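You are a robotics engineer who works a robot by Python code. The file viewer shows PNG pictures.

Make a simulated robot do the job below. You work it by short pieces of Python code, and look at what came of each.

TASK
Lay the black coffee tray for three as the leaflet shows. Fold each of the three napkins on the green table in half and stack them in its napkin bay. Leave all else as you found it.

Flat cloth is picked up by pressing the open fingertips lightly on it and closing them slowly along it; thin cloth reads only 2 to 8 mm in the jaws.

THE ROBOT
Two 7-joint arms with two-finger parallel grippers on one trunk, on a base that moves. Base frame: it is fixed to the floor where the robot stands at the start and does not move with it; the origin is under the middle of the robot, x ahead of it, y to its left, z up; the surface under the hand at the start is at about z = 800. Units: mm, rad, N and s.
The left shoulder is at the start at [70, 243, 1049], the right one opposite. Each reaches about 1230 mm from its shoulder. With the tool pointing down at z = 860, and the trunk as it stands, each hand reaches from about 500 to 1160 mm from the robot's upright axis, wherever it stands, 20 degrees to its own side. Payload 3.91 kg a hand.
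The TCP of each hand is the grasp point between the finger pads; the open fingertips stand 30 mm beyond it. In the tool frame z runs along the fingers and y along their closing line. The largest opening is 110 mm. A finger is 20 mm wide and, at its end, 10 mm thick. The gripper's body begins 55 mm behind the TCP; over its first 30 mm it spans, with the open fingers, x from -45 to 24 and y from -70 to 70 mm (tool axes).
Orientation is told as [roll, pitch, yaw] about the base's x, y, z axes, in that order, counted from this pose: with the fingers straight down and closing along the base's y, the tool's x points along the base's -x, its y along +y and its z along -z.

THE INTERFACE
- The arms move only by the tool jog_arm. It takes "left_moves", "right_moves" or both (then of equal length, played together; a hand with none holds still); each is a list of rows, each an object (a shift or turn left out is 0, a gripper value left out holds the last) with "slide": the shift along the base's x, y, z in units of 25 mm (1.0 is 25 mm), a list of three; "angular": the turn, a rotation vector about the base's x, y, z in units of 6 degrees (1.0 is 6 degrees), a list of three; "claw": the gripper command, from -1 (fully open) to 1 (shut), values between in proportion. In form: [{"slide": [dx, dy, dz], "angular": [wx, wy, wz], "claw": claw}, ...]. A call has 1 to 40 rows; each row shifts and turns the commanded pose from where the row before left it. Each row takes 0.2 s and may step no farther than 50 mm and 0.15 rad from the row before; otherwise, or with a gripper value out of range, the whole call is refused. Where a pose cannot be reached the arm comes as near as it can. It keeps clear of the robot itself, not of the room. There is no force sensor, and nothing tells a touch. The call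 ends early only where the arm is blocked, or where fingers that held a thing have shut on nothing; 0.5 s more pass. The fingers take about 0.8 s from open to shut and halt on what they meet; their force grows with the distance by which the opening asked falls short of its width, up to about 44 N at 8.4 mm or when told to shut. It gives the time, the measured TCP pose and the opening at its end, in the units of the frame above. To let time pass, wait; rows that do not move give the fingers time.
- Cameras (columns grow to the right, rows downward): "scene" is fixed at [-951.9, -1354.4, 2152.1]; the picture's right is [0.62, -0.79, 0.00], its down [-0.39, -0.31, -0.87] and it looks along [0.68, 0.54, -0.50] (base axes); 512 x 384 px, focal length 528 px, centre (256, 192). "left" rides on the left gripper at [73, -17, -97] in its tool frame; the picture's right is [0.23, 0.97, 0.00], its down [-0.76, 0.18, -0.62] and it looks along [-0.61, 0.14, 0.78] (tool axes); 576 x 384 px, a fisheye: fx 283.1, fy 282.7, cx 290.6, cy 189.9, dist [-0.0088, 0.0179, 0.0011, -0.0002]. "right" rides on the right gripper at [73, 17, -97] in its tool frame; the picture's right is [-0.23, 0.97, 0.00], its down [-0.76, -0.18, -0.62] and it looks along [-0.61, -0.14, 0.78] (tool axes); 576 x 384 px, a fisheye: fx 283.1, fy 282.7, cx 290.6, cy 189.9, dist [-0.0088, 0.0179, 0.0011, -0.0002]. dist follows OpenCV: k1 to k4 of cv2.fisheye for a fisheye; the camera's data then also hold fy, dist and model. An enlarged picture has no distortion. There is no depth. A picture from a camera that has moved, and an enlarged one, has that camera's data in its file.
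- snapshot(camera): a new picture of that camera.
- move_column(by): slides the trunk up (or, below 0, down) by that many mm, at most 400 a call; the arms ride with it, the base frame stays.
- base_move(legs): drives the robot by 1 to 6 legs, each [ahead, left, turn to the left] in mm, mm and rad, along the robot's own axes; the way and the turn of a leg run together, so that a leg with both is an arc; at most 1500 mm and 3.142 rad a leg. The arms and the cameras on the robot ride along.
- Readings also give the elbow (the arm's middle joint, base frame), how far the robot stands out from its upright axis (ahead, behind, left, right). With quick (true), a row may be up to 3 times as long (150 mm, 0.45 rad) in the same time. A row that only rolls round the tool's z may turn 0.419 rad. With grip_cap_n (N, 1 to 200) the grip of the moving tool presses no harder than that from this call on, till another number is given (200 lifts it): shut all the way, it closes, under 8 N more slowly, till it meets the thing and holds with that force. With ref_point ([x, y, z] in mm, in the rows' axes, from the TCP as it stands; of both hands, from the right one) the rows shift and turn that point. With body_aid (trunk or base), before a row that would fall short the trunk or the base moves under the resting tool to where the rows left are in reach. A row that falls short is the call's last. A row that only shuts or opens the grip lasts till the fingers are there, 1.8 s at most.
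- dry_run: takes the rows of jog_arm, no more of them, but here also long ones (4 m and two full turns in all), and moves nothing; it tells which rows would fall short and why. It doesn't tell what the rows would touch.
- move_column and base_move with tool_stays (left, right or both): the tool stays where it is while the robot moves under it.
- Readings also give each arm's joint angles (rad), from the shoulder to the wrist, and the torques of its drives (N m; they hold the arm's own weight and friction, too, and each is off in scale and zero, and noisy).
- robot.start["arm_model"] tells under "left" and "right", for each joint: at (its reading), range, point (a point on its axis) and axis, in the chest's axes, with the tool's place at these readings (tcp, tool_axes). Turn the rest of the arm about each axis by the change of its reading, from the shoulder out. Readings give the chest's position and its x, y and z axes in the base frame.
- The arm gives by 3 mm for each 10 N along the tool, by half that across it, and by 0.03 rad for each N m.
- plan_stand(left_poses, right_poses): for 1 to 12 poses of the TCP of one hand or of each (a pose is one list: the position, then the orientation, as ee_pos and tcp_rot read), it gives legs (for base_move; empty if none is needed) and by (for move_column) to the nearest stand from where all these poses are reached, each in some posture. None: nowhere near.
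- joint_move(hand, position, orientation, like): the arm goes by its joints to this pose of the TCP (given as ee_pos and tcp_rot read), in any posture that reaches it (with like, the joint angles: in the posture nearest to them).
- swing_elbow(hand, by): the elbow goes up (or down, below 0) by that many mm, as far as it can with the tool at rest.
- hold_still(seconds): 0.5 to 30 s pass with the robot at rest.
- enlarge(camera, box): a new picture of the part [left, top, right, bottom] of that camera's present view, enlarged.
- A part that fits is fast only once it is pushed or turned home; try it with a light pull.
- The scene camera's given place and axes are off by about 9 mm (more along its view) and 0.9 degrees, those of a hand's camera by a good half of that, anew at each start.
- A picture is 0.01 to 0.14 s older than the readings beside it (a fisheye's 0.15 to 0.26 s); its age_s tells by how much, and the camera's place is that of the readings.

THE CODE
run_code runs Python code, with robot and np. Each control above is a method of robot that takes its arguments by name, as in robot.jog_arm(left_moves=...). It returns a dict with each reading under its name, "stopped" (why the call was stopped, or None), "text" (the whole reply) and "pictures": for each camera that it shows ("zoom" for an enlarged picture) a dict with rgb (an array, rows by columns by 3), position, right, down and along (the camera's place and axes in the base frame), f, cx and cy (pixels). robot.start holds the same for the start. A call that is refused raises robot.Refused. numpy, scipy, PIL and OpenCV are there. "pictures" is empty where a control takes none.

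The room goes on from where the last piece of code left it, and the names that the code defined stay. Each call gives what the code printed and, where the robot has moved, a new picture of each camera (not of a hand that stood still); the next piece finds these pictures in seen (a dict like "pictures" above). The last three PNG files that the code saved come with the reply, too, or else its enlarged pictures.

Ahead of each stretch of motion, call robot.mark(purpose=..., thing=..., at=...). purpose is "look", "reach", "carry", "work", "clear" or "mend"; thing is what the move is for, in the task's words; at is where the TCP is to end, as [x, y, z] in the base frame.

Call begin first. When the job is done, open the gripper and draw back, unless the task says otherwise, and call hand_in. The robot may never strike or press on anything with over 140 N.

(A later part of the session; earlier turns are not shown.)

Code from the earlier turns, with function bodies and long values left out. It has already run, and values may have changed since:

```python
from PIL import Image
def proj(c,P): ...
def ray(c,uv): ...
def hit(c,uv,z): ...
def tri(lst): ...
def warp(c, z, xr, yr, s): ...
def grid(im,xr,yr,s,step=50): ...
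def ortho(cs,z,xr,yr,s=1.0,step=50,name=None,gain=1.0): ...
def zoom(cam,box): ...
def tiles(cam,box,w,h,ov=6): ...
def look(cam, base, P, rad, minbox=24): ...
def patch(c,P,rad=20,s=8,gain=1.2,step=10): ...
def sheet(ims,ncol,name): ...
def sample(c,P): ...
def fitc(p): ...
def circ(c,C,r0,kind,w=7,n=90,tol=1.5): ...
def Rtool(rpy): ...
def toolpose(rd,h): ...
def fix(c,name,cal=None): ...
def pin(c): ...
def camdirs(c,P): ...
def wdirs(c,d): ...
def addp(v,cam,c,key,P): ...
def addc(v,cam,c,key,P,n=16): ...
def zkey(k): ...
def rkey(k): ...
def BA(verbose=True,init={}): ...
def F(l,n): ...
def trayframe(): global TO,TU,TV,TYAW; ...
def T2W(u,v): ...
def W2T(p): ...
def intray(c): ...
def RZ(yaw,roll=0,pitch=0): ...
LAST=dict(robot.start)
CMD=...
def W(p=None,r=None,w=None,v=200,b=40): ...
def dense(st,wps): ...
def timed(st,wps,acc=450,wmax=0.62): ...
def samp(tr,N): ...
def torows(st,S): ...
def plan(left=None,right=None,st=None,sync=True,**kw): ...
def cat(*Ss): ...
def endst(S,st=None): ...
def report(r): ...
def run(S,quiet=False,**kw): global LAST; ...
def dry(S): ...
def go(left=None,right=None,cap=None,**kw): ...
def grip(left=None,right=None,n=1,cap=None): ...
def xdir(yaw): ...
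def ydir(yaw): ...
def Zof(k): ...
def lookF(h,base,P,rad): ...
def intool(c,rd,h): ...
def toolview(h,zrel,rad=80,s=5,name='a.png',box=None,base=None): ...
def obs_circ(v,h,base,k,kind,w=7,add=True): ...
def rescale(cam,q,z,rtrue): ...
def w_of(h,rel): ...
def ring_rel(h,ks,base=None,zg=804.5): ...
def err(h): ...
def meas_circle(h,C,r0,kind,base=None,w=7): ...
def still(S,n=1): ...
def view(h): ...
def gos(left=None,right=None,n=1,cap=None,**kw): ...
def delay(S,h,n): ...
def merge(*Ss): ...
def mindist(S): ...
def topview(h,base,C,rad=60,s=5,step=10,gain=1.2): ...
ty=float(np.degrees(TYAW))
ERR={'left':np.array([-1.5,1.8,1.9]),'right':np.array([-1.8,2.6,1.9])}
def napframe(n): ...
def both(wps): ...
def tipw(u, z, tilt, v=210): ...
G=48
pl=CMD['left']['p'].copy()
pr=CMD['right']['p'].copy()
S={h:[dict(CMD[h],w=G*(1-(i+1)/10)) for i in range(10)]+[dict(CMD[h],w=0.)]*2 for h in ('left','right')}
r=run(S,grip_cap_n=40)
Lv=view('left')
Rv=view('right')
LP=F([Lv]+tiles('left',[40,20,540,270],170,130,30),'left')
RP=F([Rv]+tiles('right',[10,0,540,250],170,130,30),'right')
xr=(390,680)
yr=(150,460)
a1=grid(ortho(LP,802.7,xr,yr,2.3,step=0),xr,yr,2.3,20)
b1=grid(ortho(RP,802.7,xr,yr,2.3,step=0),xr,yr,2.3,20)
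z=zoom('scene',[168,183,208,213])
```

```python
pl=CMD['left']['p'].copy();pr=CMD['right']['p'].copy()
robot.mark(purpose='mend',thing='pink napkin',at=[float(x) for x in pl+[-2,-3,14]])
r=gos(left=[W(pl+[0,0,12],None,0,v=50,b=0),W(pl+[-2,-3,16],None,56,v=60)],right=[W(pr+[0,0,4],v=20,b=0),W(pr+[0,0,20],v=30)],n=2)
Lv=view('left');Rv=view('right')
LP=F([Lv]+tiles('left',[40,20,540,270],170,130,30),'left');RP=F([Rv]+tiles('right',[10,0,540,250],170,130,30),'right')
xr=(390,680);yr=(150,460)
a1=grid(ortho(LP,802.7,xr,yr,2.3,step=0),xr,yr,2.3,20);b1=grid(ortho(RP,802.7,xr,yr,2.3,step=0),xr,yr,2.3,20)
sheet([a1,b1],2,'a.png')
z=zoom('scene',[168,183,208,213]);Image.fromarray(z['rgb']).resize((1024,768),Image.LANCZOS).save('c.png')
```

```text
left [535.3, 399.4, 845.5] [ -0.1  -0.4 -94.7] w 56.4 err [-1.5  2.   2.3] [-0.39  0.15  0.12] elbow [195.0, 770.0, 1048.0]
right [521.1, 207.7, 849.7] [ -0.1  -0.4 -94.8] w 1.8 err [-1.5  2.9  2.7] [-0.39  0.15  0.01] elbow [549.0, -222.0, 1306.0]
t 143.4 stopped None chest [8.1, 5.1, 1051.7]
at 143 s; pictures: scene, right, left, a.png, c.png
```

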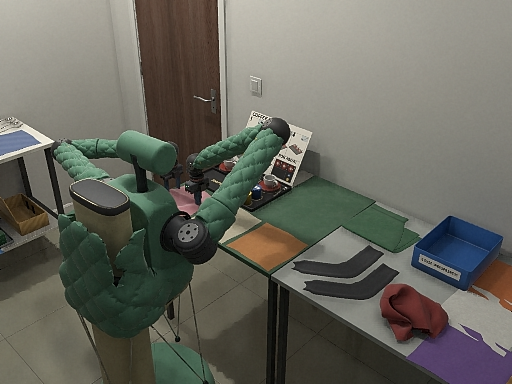

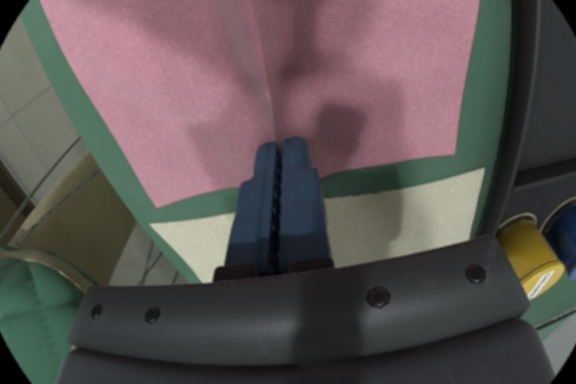

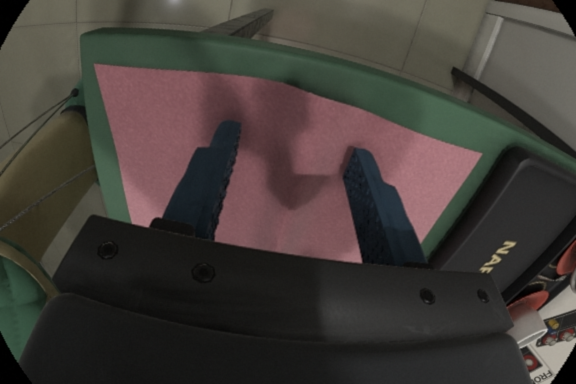

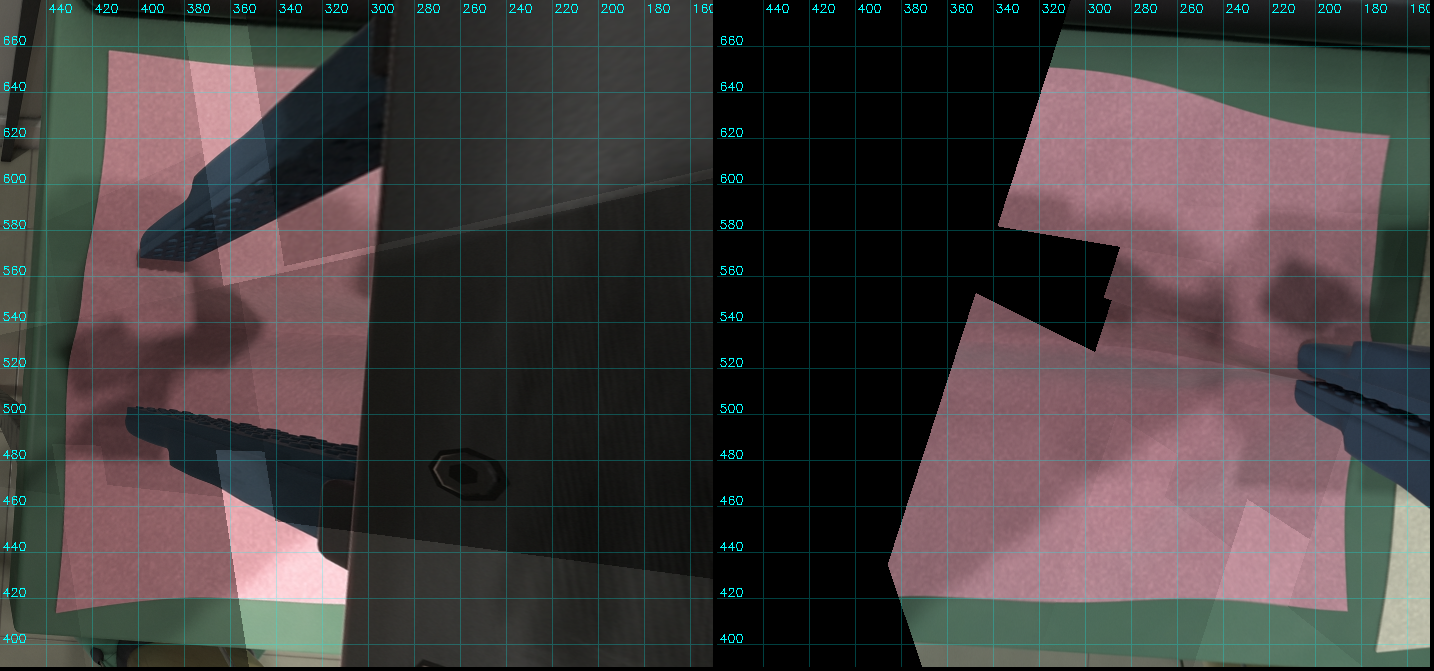

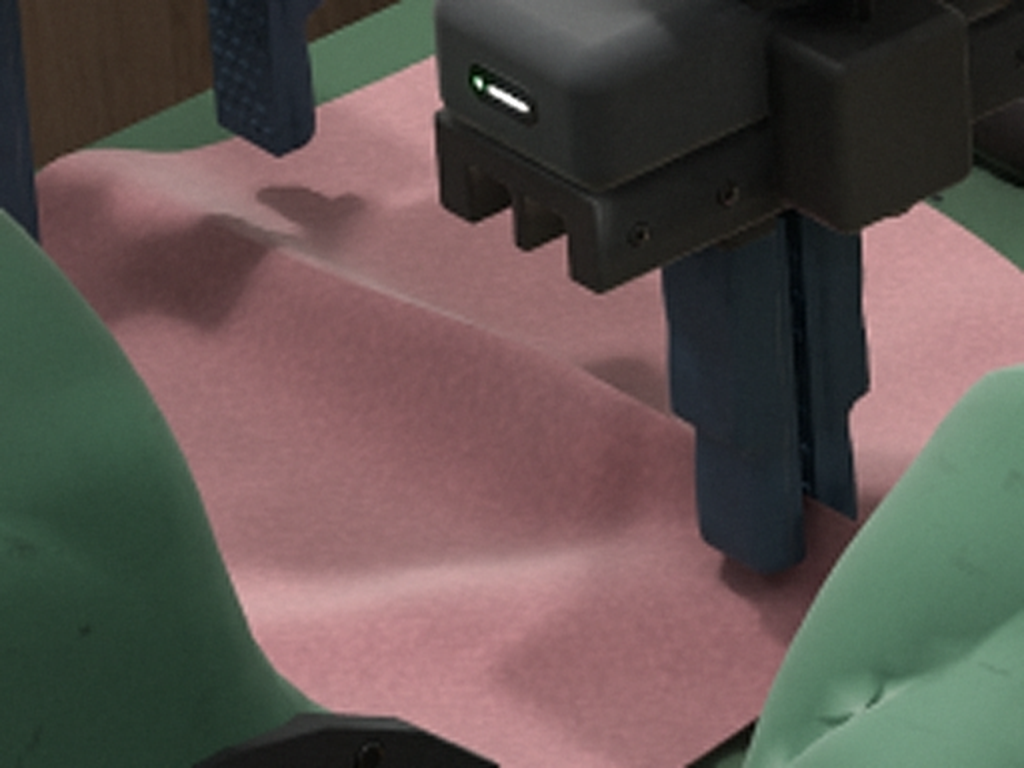

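```python
pl=CMD['left']['p'].copy();pl[2]=827.4;pl[0]-=1
robot.mark(purpose='mend',thing='pink napkin',at=[float(x) for x in pl])
S1=plan(left=[W(pl+[0,0,7],v=50,b=4),W(pl,v=20)])
e=S1['left'][-1]
S1['left']+=[dict(e,w=56*(1-(i+1)/11)) for i in range(11)]
r=run(S1)
sheet([zoom('left',[150,30,450,250])['rgb'],zoom('right',[140,30,440,250])['rgb']],2,'a.png')
z=zoom('scene',[168,183,208,213]);Image.fromarray(z['rgb']).resize((1024,768),Image.LANCZOS).save('c.png')
```

```text
left [533.9, 399.5, 831.1] [  0.1  -0.3 -94.9] w 1.8 err [-1.9  2.1  3.7] [-0.3  -0.09 -0.05] elbow [194.0, 770.0, 1045.0]
right [520.9, 207.7, 849.7] [ -0.1  -0.4 -94.8] w 1.8 err [-1.7  2.9  2.7] [-0.39  0.15  0.01] elbow [549.0, -222.0, 1306.0]
t 147.0 stopped None chest [7.5, 4.7, 1051.7]
at 147 s; pictures: scene, left, a.png, c.png
```

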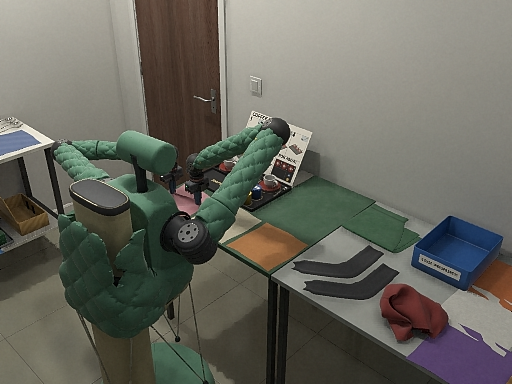

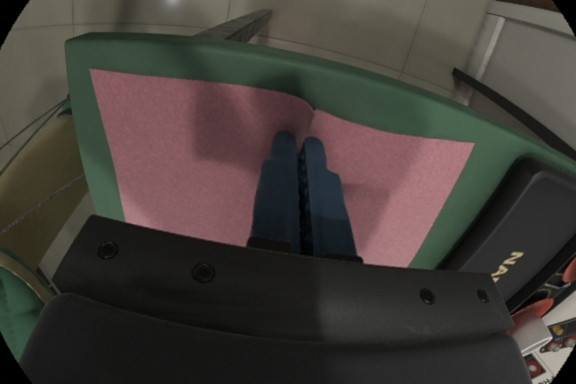

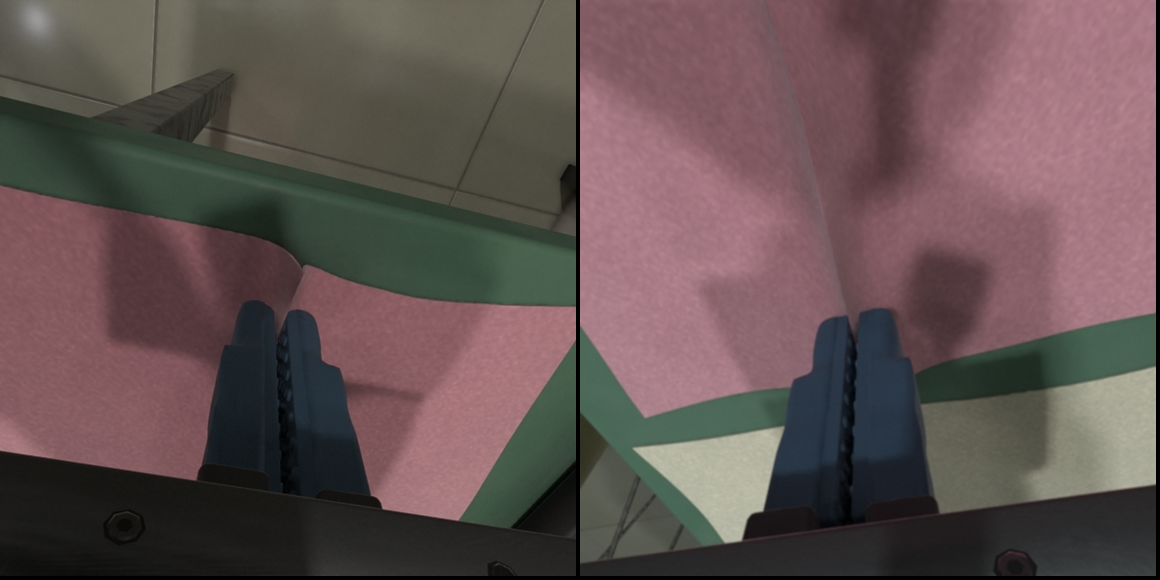

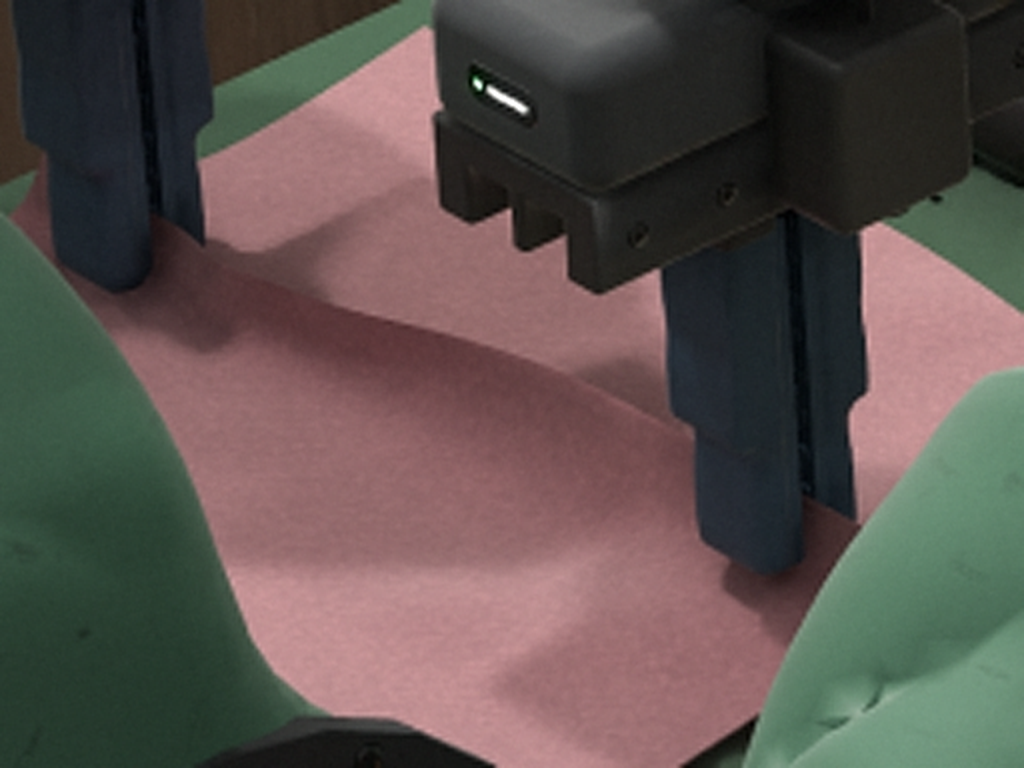

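```python
ml=CMD['left']['p']+ERR['left'];mr=CMD['right']['p']+ERR['right'];HALF=np.linalg.norm((ml-mr)[:2])/2;print(HALF)
c=(ml+mr)[:2]/2;a=np.degrees(np.arctan2(-(ml-mr)[0],(ml-mr)[1]));print(c,a)
S0_=plan(left=[W(np.r_[CMD['left']['p'][:2],CMD['right']['p'][2]+3],v=50)])
b=both([([*c,985],-4.8,0,0,100,45),(tipw(-100,955,0,208),ty,0,0,130,0)])
S=cat(S0_,plan(**b,st=endst(S0_),acc=250))
robot.mark(purpose='work',thing='pink napkin',at=[float(x) for x in b['right'][-1]['p']])
r=run(still(S,3))
z=zoom('scene',[185,140,285,215]);Image.fromarray(z['rgb']).resize((1024,768),Image.LANCZOS).save('c.png')
```

```text
96.13934630477426
[527.5815862  303.25710342] -4.027442533445258
left [803.4, 368.3, 985.3] [ -0.3   0.  -93.9] w 1.8 err [-0.6  2.1  2.2] [ 0.02  0.29 -0.05] elbow [404.0, 667.0, 1094.0]
right [789.5, 176.4, 985.4] [ -0.1  -0.1 -93.8] w 1.8 err [-1.9  2.8  2.3] [-0.11  0.12  0.07] elbow [560.0, -269.0, 1279.0]
t 152.1 stopped None chest [11.1, 4.0, 1048.2]
at 152 s; pictures: scene, right, left, c.png
```

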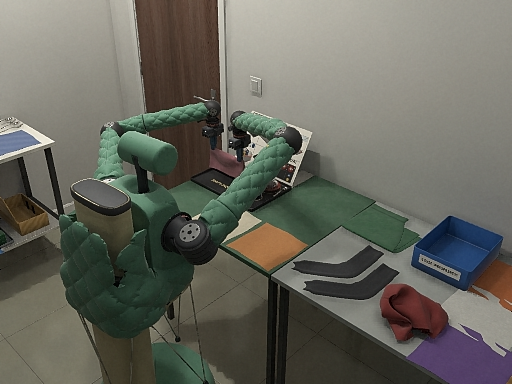

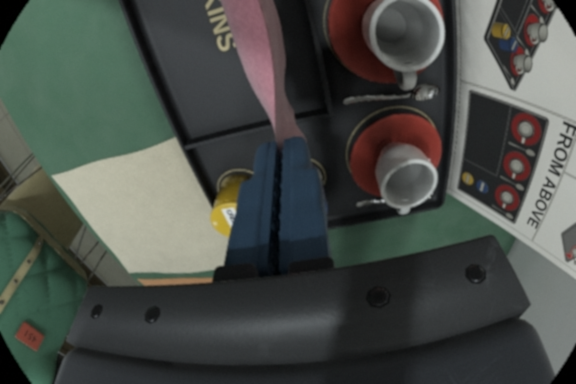

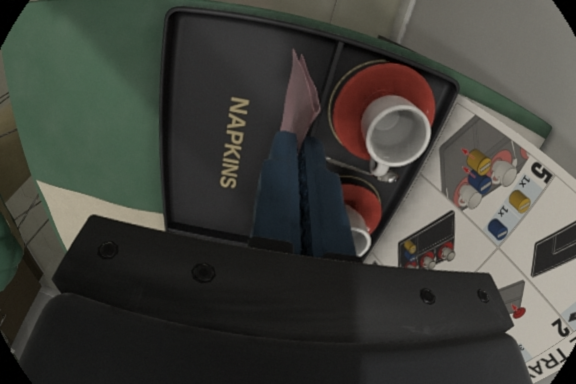

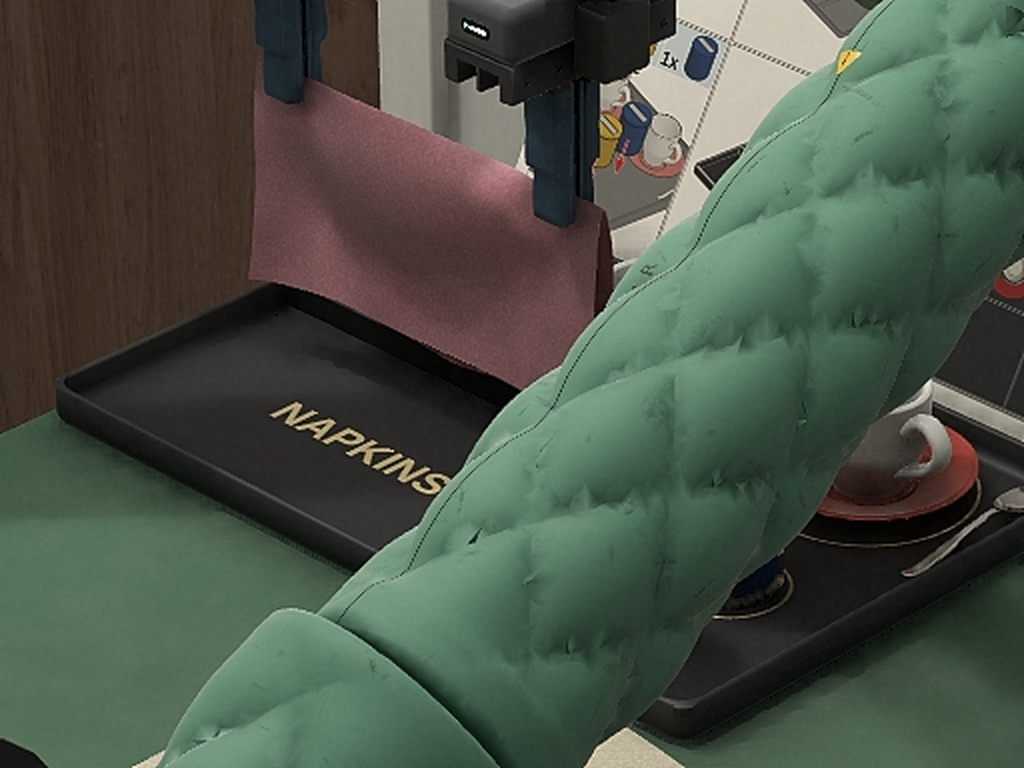

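```python
zs=zoom('scene',[200,140,260,185]);zl=zoom('left',[255,35,355,165]);zr=zoom('right',[190,0,340,160])
Image.fromarray(zs['rgb']).resize((1024,768),Image.LANCZOS).save('c.png')
sheet([zl['rgb'],zr['rgb']],2,'a.png')
# picture of the hanging plane u=-100 seen from the scene camera
zt=intray(fix(zs,'scene'))
vs=np.arange(360,60,-1/3);zz=np.arange(990,800,-1/3);Zg,Vg=np.meshgrid(zz,vs,indexing='ij')
im=np.clip(sample(zt,np.stack([np.full_like(Zg,-100),Vg,Zg],-1)),0,255).astype(np.uint8)
Image.fromarray(grid(im,(800,990),(60,360),3,20)).save('b.png')
```

```text
at 152 s; pictures: c.png, a.png, b.png
```

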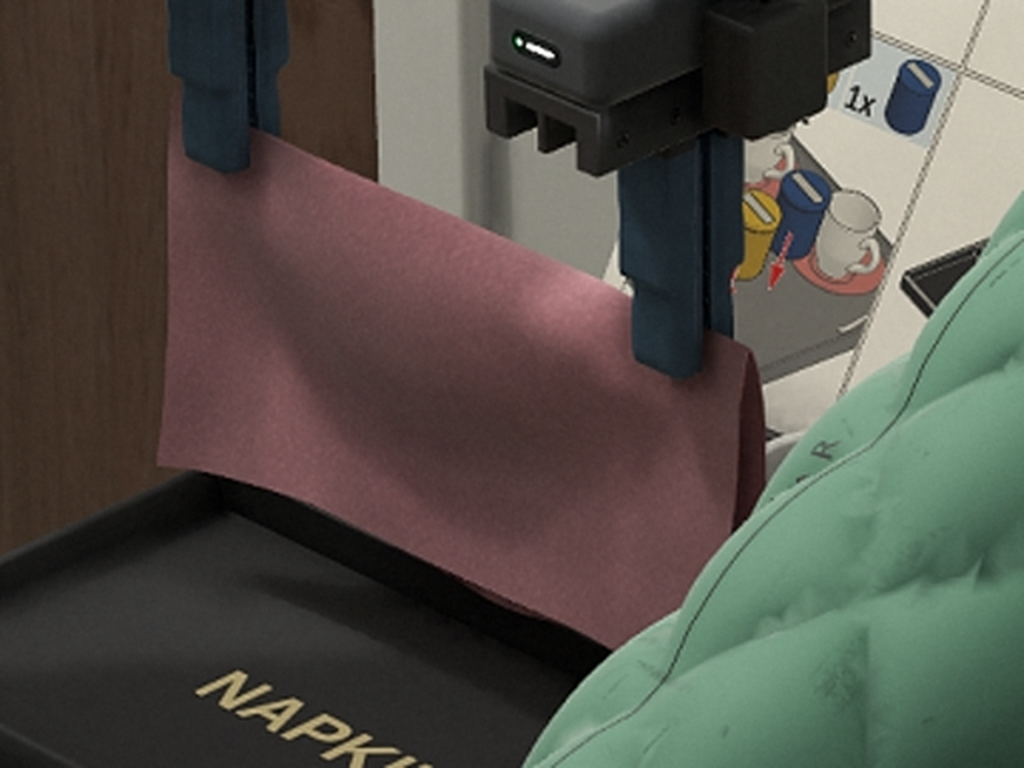

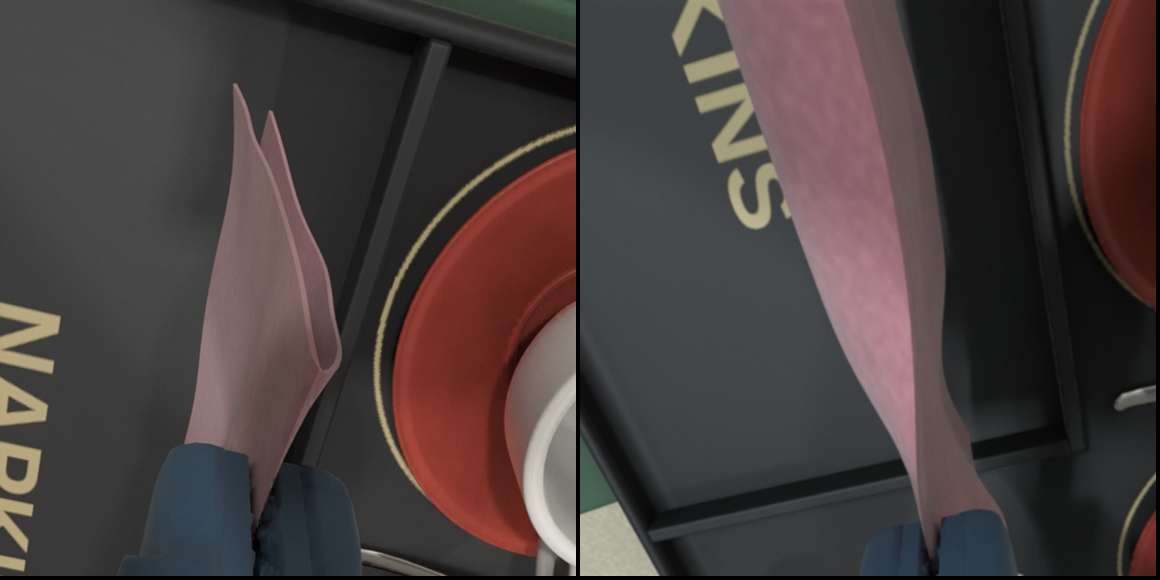

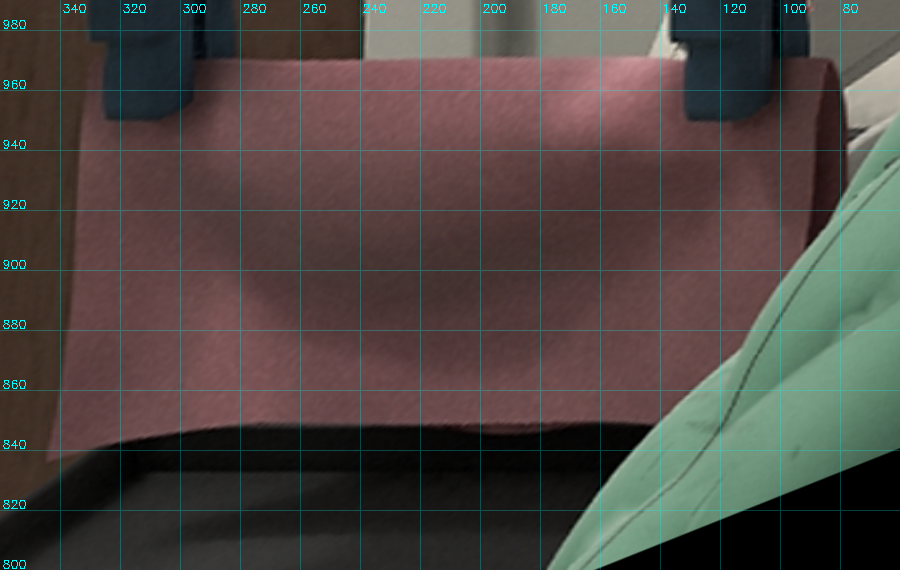

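```python
def laypath(z0,v,u_end=-192,ell=109):
    # z0: height of what it is laid on
    return [(tipw(-99,z0+ell-9,6,v),ty,6,0,70,20),(tipw(-134,z0+72,15,v),ty,15,0,70,20),(tipw(u_end+24,z0+41,24,v),ty,24,0,60,20),(tipw(u_end,z0+11,30,v),ty,30,0,45,0)]
b=both([(tipw(-76,808+116,0,210),ty,0,0,60,8)]+laypath(808,210))
robot.mark(purpose='carry',thing='pink napkin',at=[float(x) for x in b['right'][-1]['p']])
S=plan(**b,acc=250);dry(S)
r=run(still(S,2))
z=zoom('scene',[185,155,265,215]);Image.fromarray(z['rgb']).resize((1024,768),Image.LANCZOS).save('c.png')
def baymap(h,zz=812,s=2.4,base=None):
    base=base or view(h);cs=[intray(c) for c in F([base]+tiles(h,[40,0,540,270],180,140,30),h)]
    xr=(-250,-30);yr=(50,370)
    return grid(np.clip(255*(ortho(cs,zz,xr,yr,s,step=0)/255.)**0.75,0,255).astype(np.uint8),xr,yr,s,20)
sheet([baymap('left'),baymap('right')],2,'a.png')
```

```text
19 rows: every row is in reach
left [696.5, 377.1, 845.1] [ 29.6  -0.2 -93.8] w 1.8 err [-0.9  1.7  2. ] [-0.2   0.39  0.07] elbow [259.0, 750.0, 1034.0]
right [682.7, 184.9, 845.6] [ 29.9   0.  -93.6] w 1.8 err [-2.1  2.1  2.5] [0.01 0.09 0.24] elbow [531.0, -201.0, 1331.0]
t 156.6 stopped None chest [8.9, 4.9, 1048.5]
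at 157 s; pictures: scene, right, left, c.png, a.png
```

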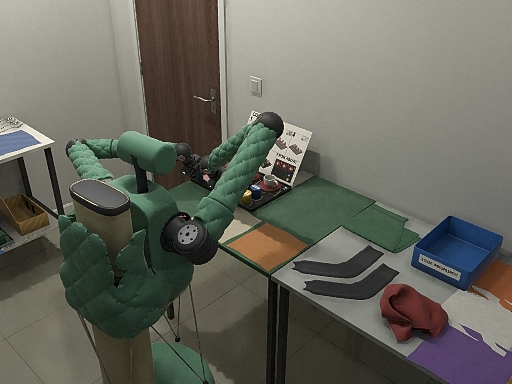

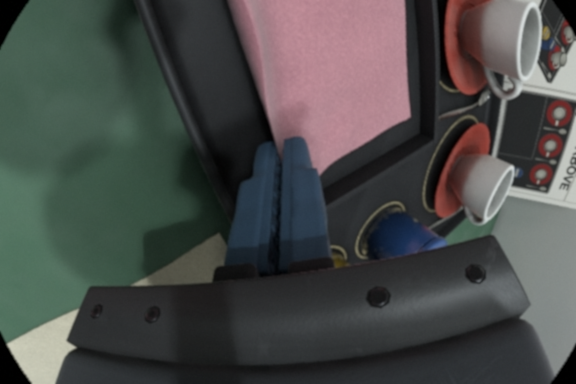

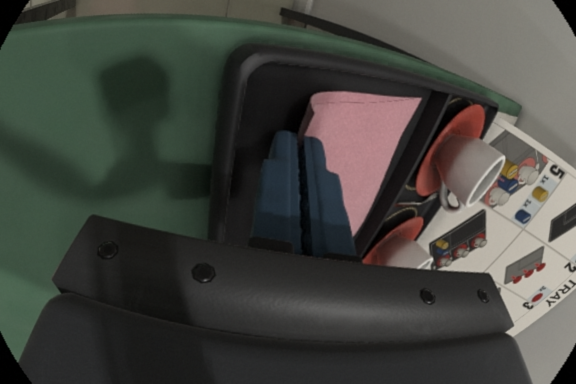

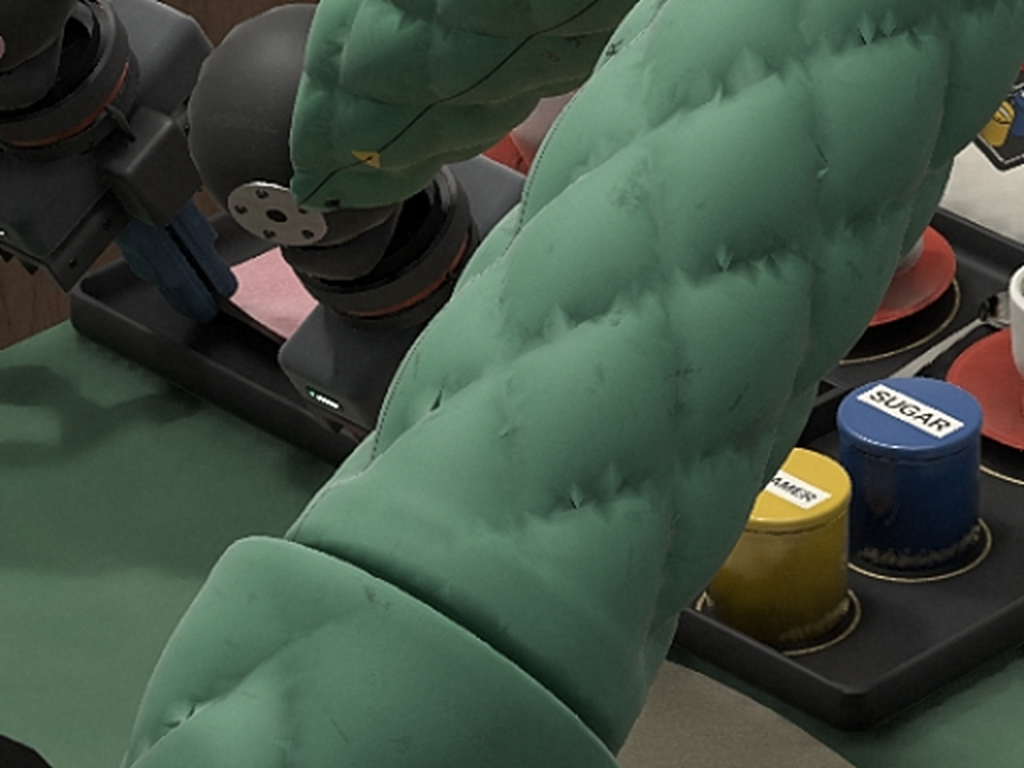

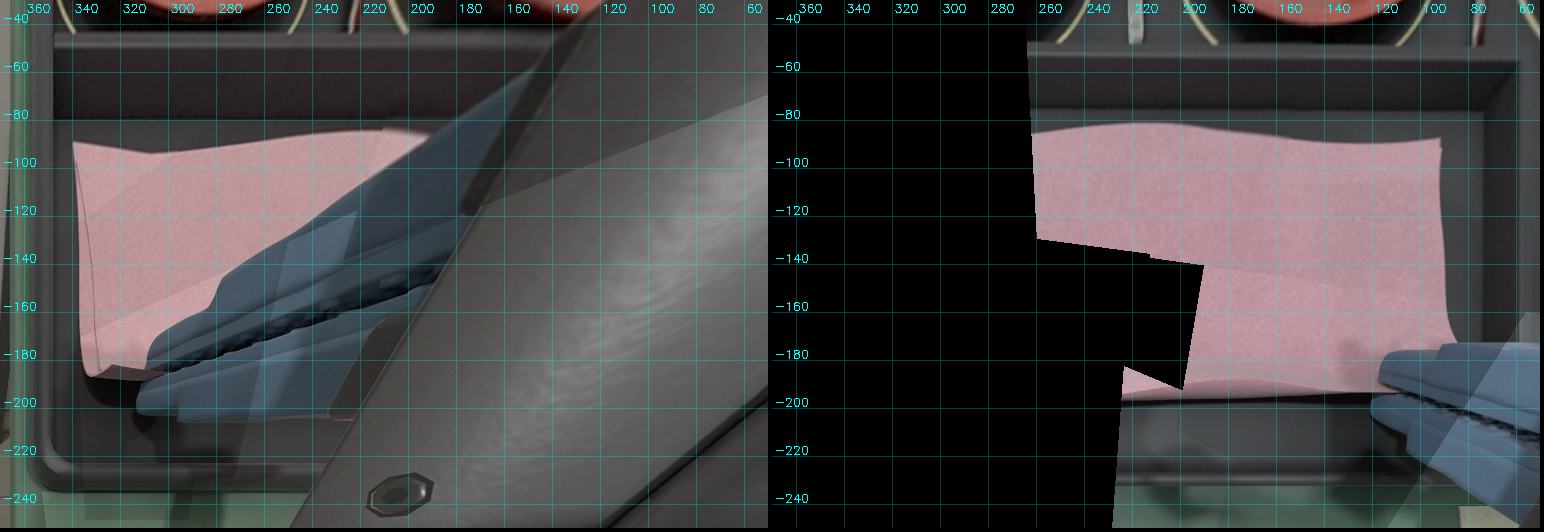

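```python
b=both([(tipw(-197,823,30),ty,30,16,40,0),(tipw(-222,856,30),ty,30,18,60,20),(tipw(-262,900,12),ty,12,40,130,0)])
robot.mark(purpose='clear',thing='pink napkin',at=[float(x) for x in b['right'][-1]['p']])
r=grip(left=14,right=14)
r=run(still(plan(**b),2))
sheet([baymap('left',811),baymap('right',811)],2,'a.png')
z=zoom('scene',[185,155,265,215]);Image.fromarray(z['rgb']).resize((1024,768),Image.LANCZOS).save('c.png')
```

```text
left [696.4, 377.3, 845.2] [ 29.9   0.  -93.8] w 13.8 err [-1.   1.9  2.1] [0.01 0.09 0.07] elbow [258.0, 751.0, 1034.0]
right [682.9, 185.3, 845.0] [ 29.8  -0.1 -93.6] w 13.8 err [-1.9  2.5  1.9] [-0.1   0.21  0.24] elbow [532.0, -200.0, 1330.0]
t 157.2 stopped None chest [8.9, 5.0, 1048.4]
left [635.5, 381.9, 929.9] [ 12.   -0.1 -94. ] w 40.8 err [-0.8  2.3  2.5] [-0.11  0.03 -0.16] elbow [256.0, 751.0, 1064.1]
right [622.2, 189.2, 929.9] [ 11.6  -0.1 -93.5] w 40.8 err [-1.5  2.3  2.5] [-0.09  0.43  0.36] elbow [526.0, -260.0, 1342.0]
t 159.8 stopped None chest [8.7, 4.7, 1049.1]
at 160 s; pictures: scene, right, left, a.png, c.png
```

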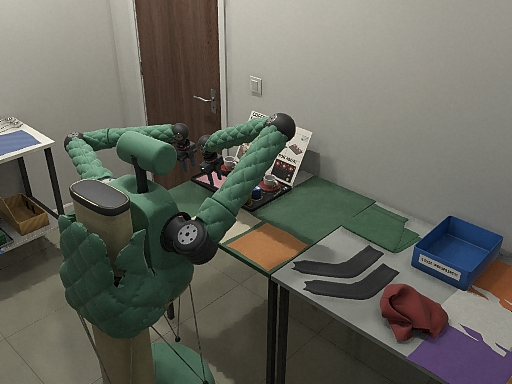

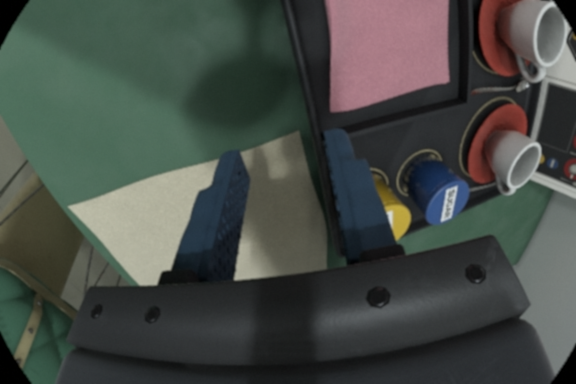

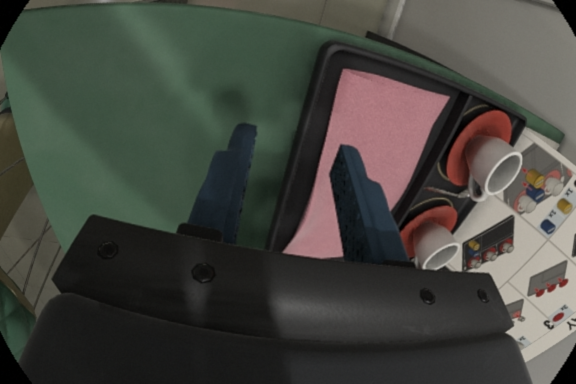

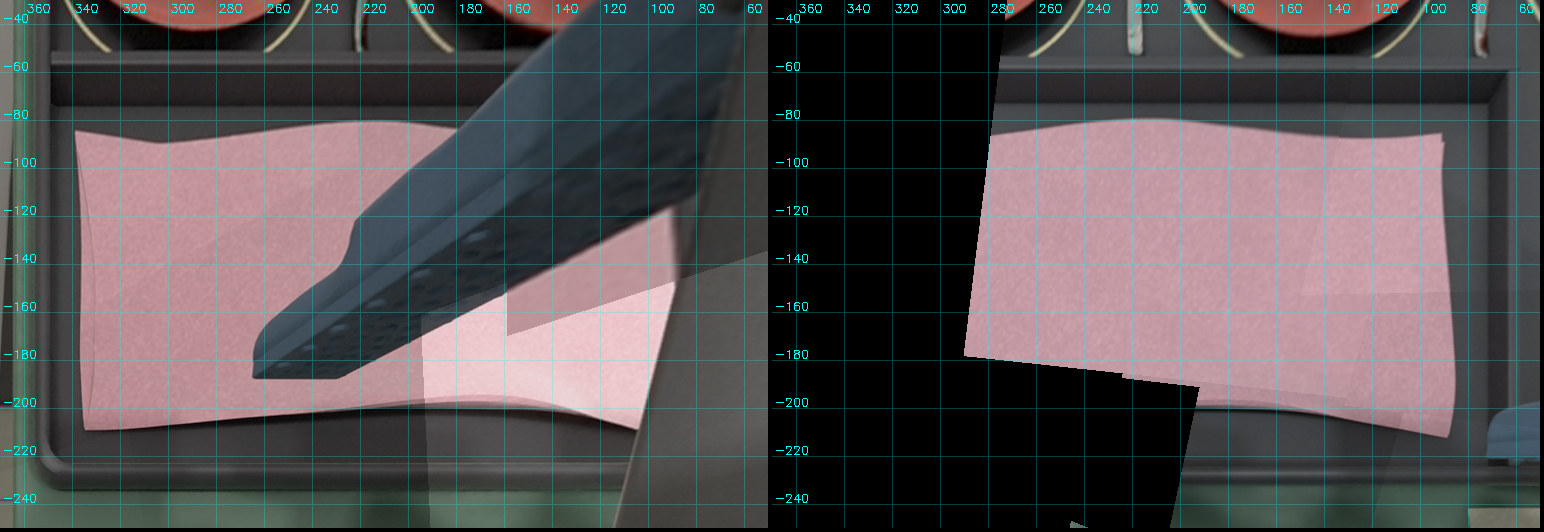

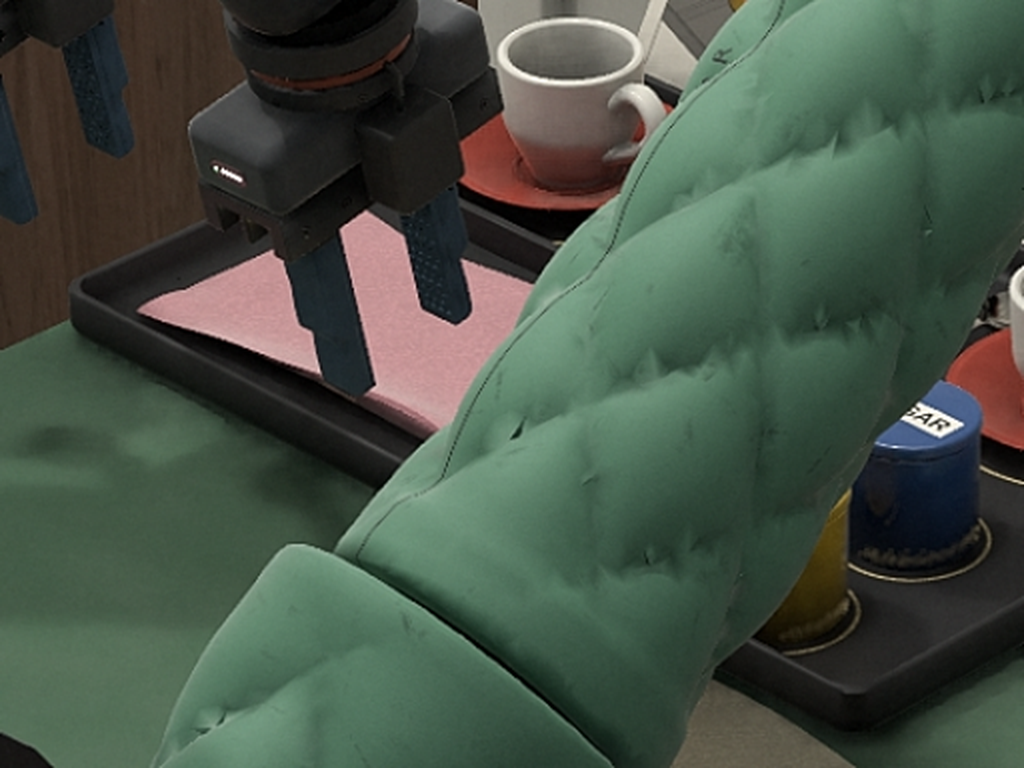

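```python
ERR={'left':np.array([-1.4,2.0,2.2]),'right':np.array([-1.9,2.7,2.4])}
HALF=97;G=56
c,a=napframe('cream')
b=both([([c[0]+10,c[1]+30,915],a,0,G,200,45),([*c,848],a,0,G,90,0)])
S=plan(**b);dry(S)
robot.mark(purpose='reach',thing='cream napkin',at=[float(x) for x in b['right'][-1]['p']])
r=run(still(S,2))
def napmap(c,s=2,zz=802.7,name='a.png'):
    xr=(c[0]-150,c[0]+150);yr=(c[1]-160,c[1]+160);ims=[]
    for h in ('left','right'):
        cs=F([view(h)]+tiles(h,[30,0,540,260],180,140,30),h)
        ims.append(grid(ortho(cs,zz,xr,yr,s,step=0),xr,yr,s,20))
    sheet(ims,2,name)
napmap(c,2.2)
z=zoom('scene',[185,155,265,215]);Image.fromarray(z['rgb']).resize((1024,768),Image.LANCZOS).save('c.png')
```

```text
12 rows: every row is in reach
left [520.5, 131.3, 847.8] [  0.   -0.2 -94.9] w 55.8 err [-0.9  2.4  2. ] [-0.17  0.01 -0.03] elbow [451.0, 628.0, 1044.0]
right [503.5, -63.1, 848.5] [  0.1  -0.2 -94.6] w 55.8 err [-2.   2.   2.9] [-0.18 -0.1   0.26] elbow [479.0, -491.0, 1303.0]
t 163.3 stopped None chest [9.0, 1.0, 1047.9]
at 163 s; pictures: scene, right, left, a.png, c.png
```

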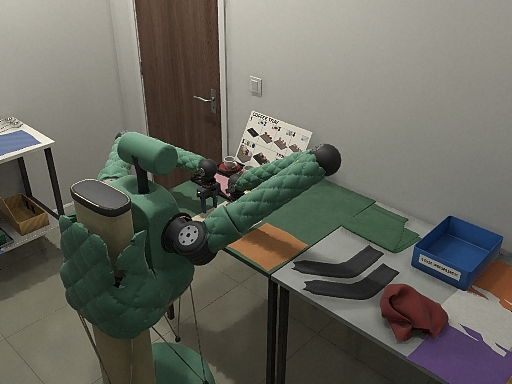

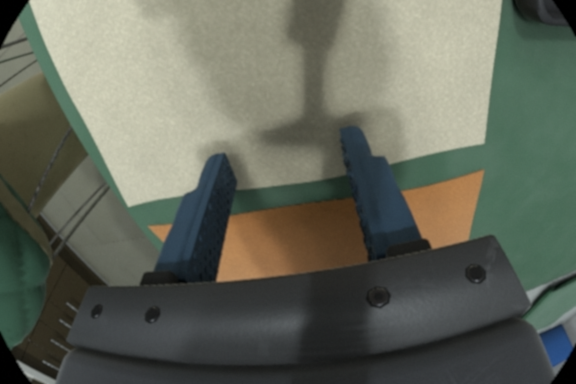

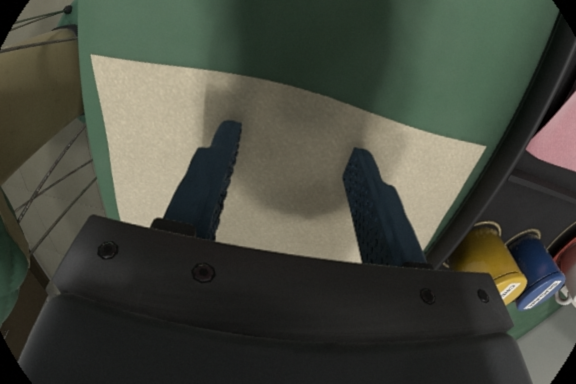

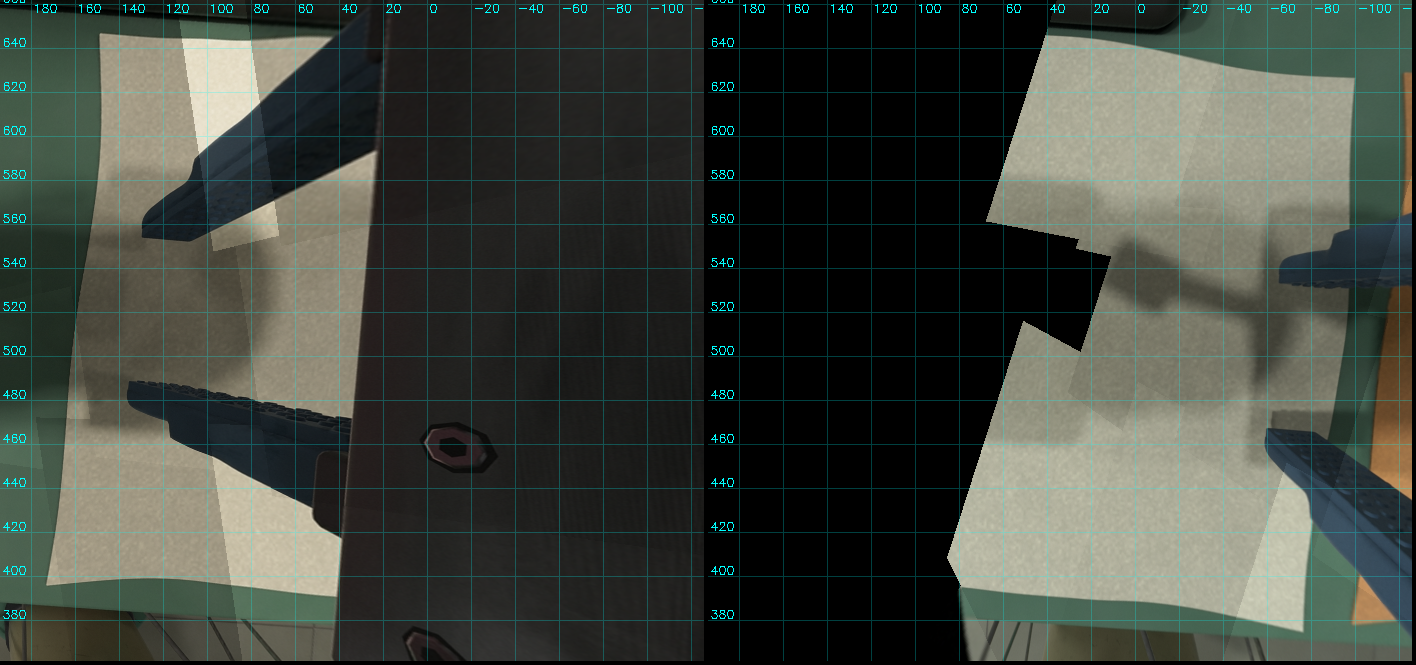

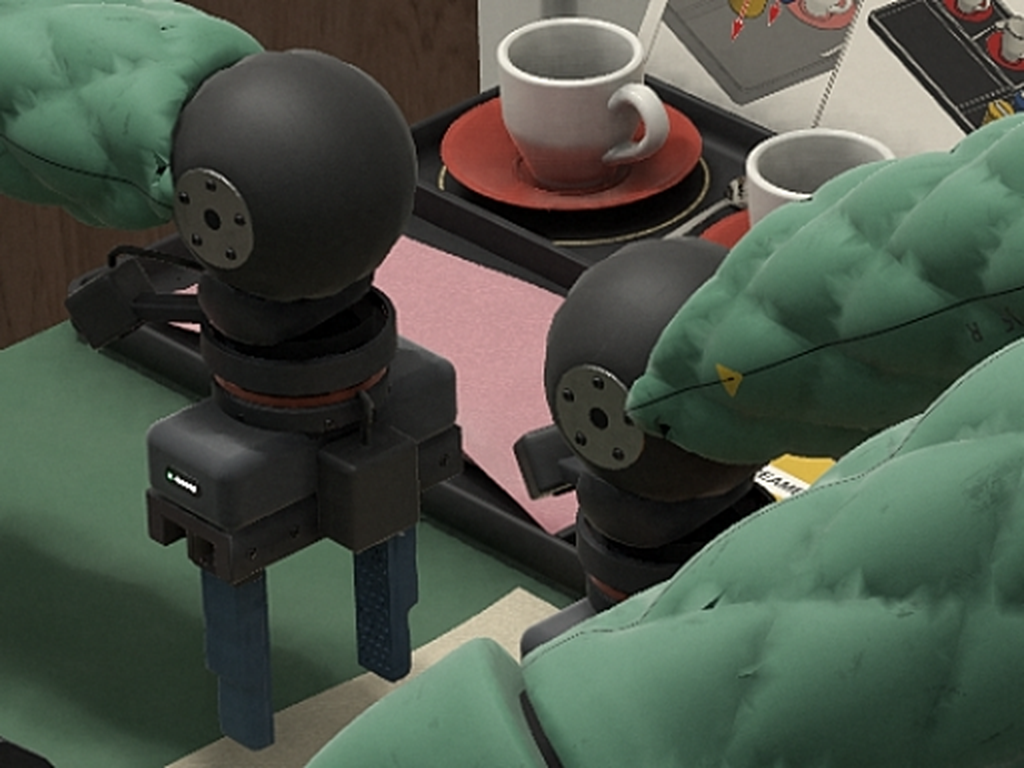

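```python
def pinch(h,dxy=(0,0),z=826.9,n=11):
    p=CMD[h]['p']+[*dxy,0];p[2]=z
    S=plan(**{h:[W(p+[0,0,7],v=50,b=4),W(p,v=20)]});e=S[h][-1]
    S[h]+=[e]+[dict(e,w=G*(1-(i+1)/n)) for i in range(n)]
    return run(S,grip_cap_n=40)
robot.mark(purpose='work',thing='cream napkin',at=[float(x) for x in [*CMD['right']['p'][:2],829]])
r=pinch('right',(-0.6,0))
sheet([zoom('left',[150,30,450,250])['rgb'],zoom('right',[140,30,440,250])['rgb']],2,'a.png')
```

```text
left [520.5, 131.6, 847.5] [  0.   -0.2 -94.9] w 55.8 err [-0.9  2.7  1.7] [-0.17  0.01 -0.03] elbow [451.0, 628.0, 1044.0]
right [503.7, -62.9, 831.5] [ -0.1  -0.2 -94.4] w 1.9 err [-1.2  2.2  4.6] [-0.16  0.13  0.43] elbow [488.0, -488.0, 1291.0]
t 167.5 stopped None chest [8.8, 1.1, 1047.9]
at 168 s; pictures: scene, right, a.png
```

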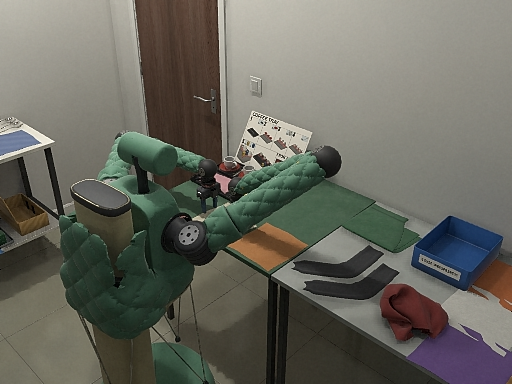

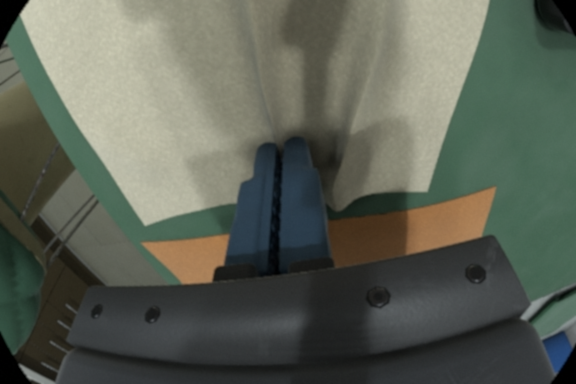

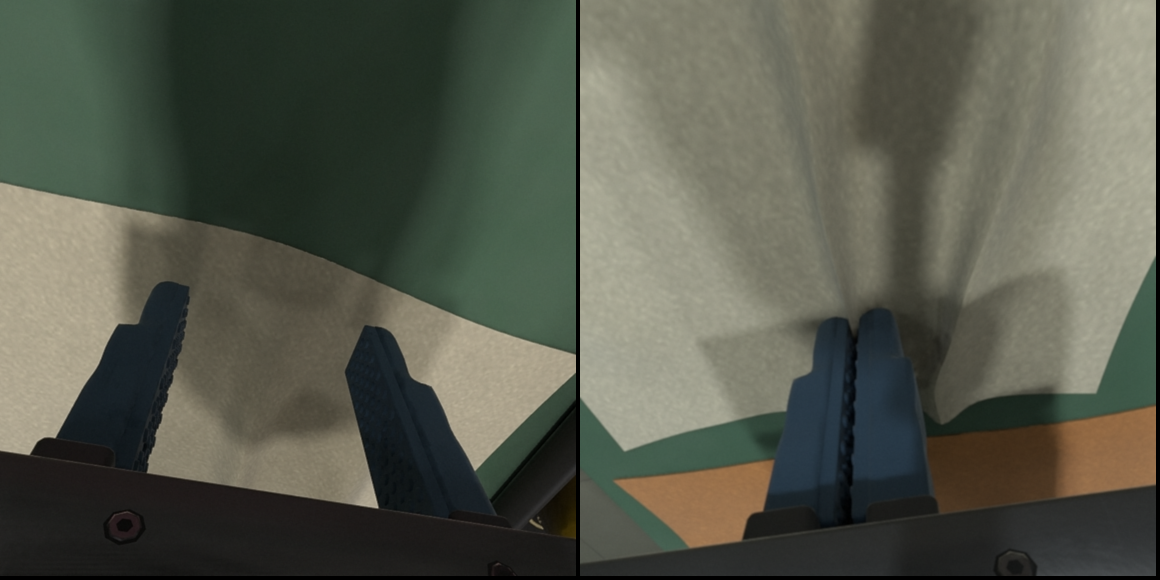

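```python
pr=CMD['right']['p'].copy()
robot.mark(purpose='work',thing='cream napkin',at=[float(x) for x in pr+[0,0,24]])
r=gos(right=[W(pr+[0,0,24],v=35)],n=2)
napmap(c,2.2)
sheet([zoom('left',[150,30,450,250])['rgb'],zoom('right',[140,30,440,250])['rgb']],2,'b.png')
```

```text
left [520.5, 131.6, 847.5] [  0.   -0.2 -94.9] w 55.8 err [-0.9  2.7  1.7] [-0.17  0.01 -0.03] elbow [451.0, 628.0, 1044.0]
right [503.8, -63.1, 853.4] [ -0.3  -0.1 -94.5] w 1.9 err [-1.1  2.   2.5] [-0.09  0.29  0.37] elbow [477.0, -494.0, 1304.1]
t 168.8 stopped None chest [9.0, 1.0, 1047.9]
at 169 s; pictures: scene, right, a.png, b.png
```

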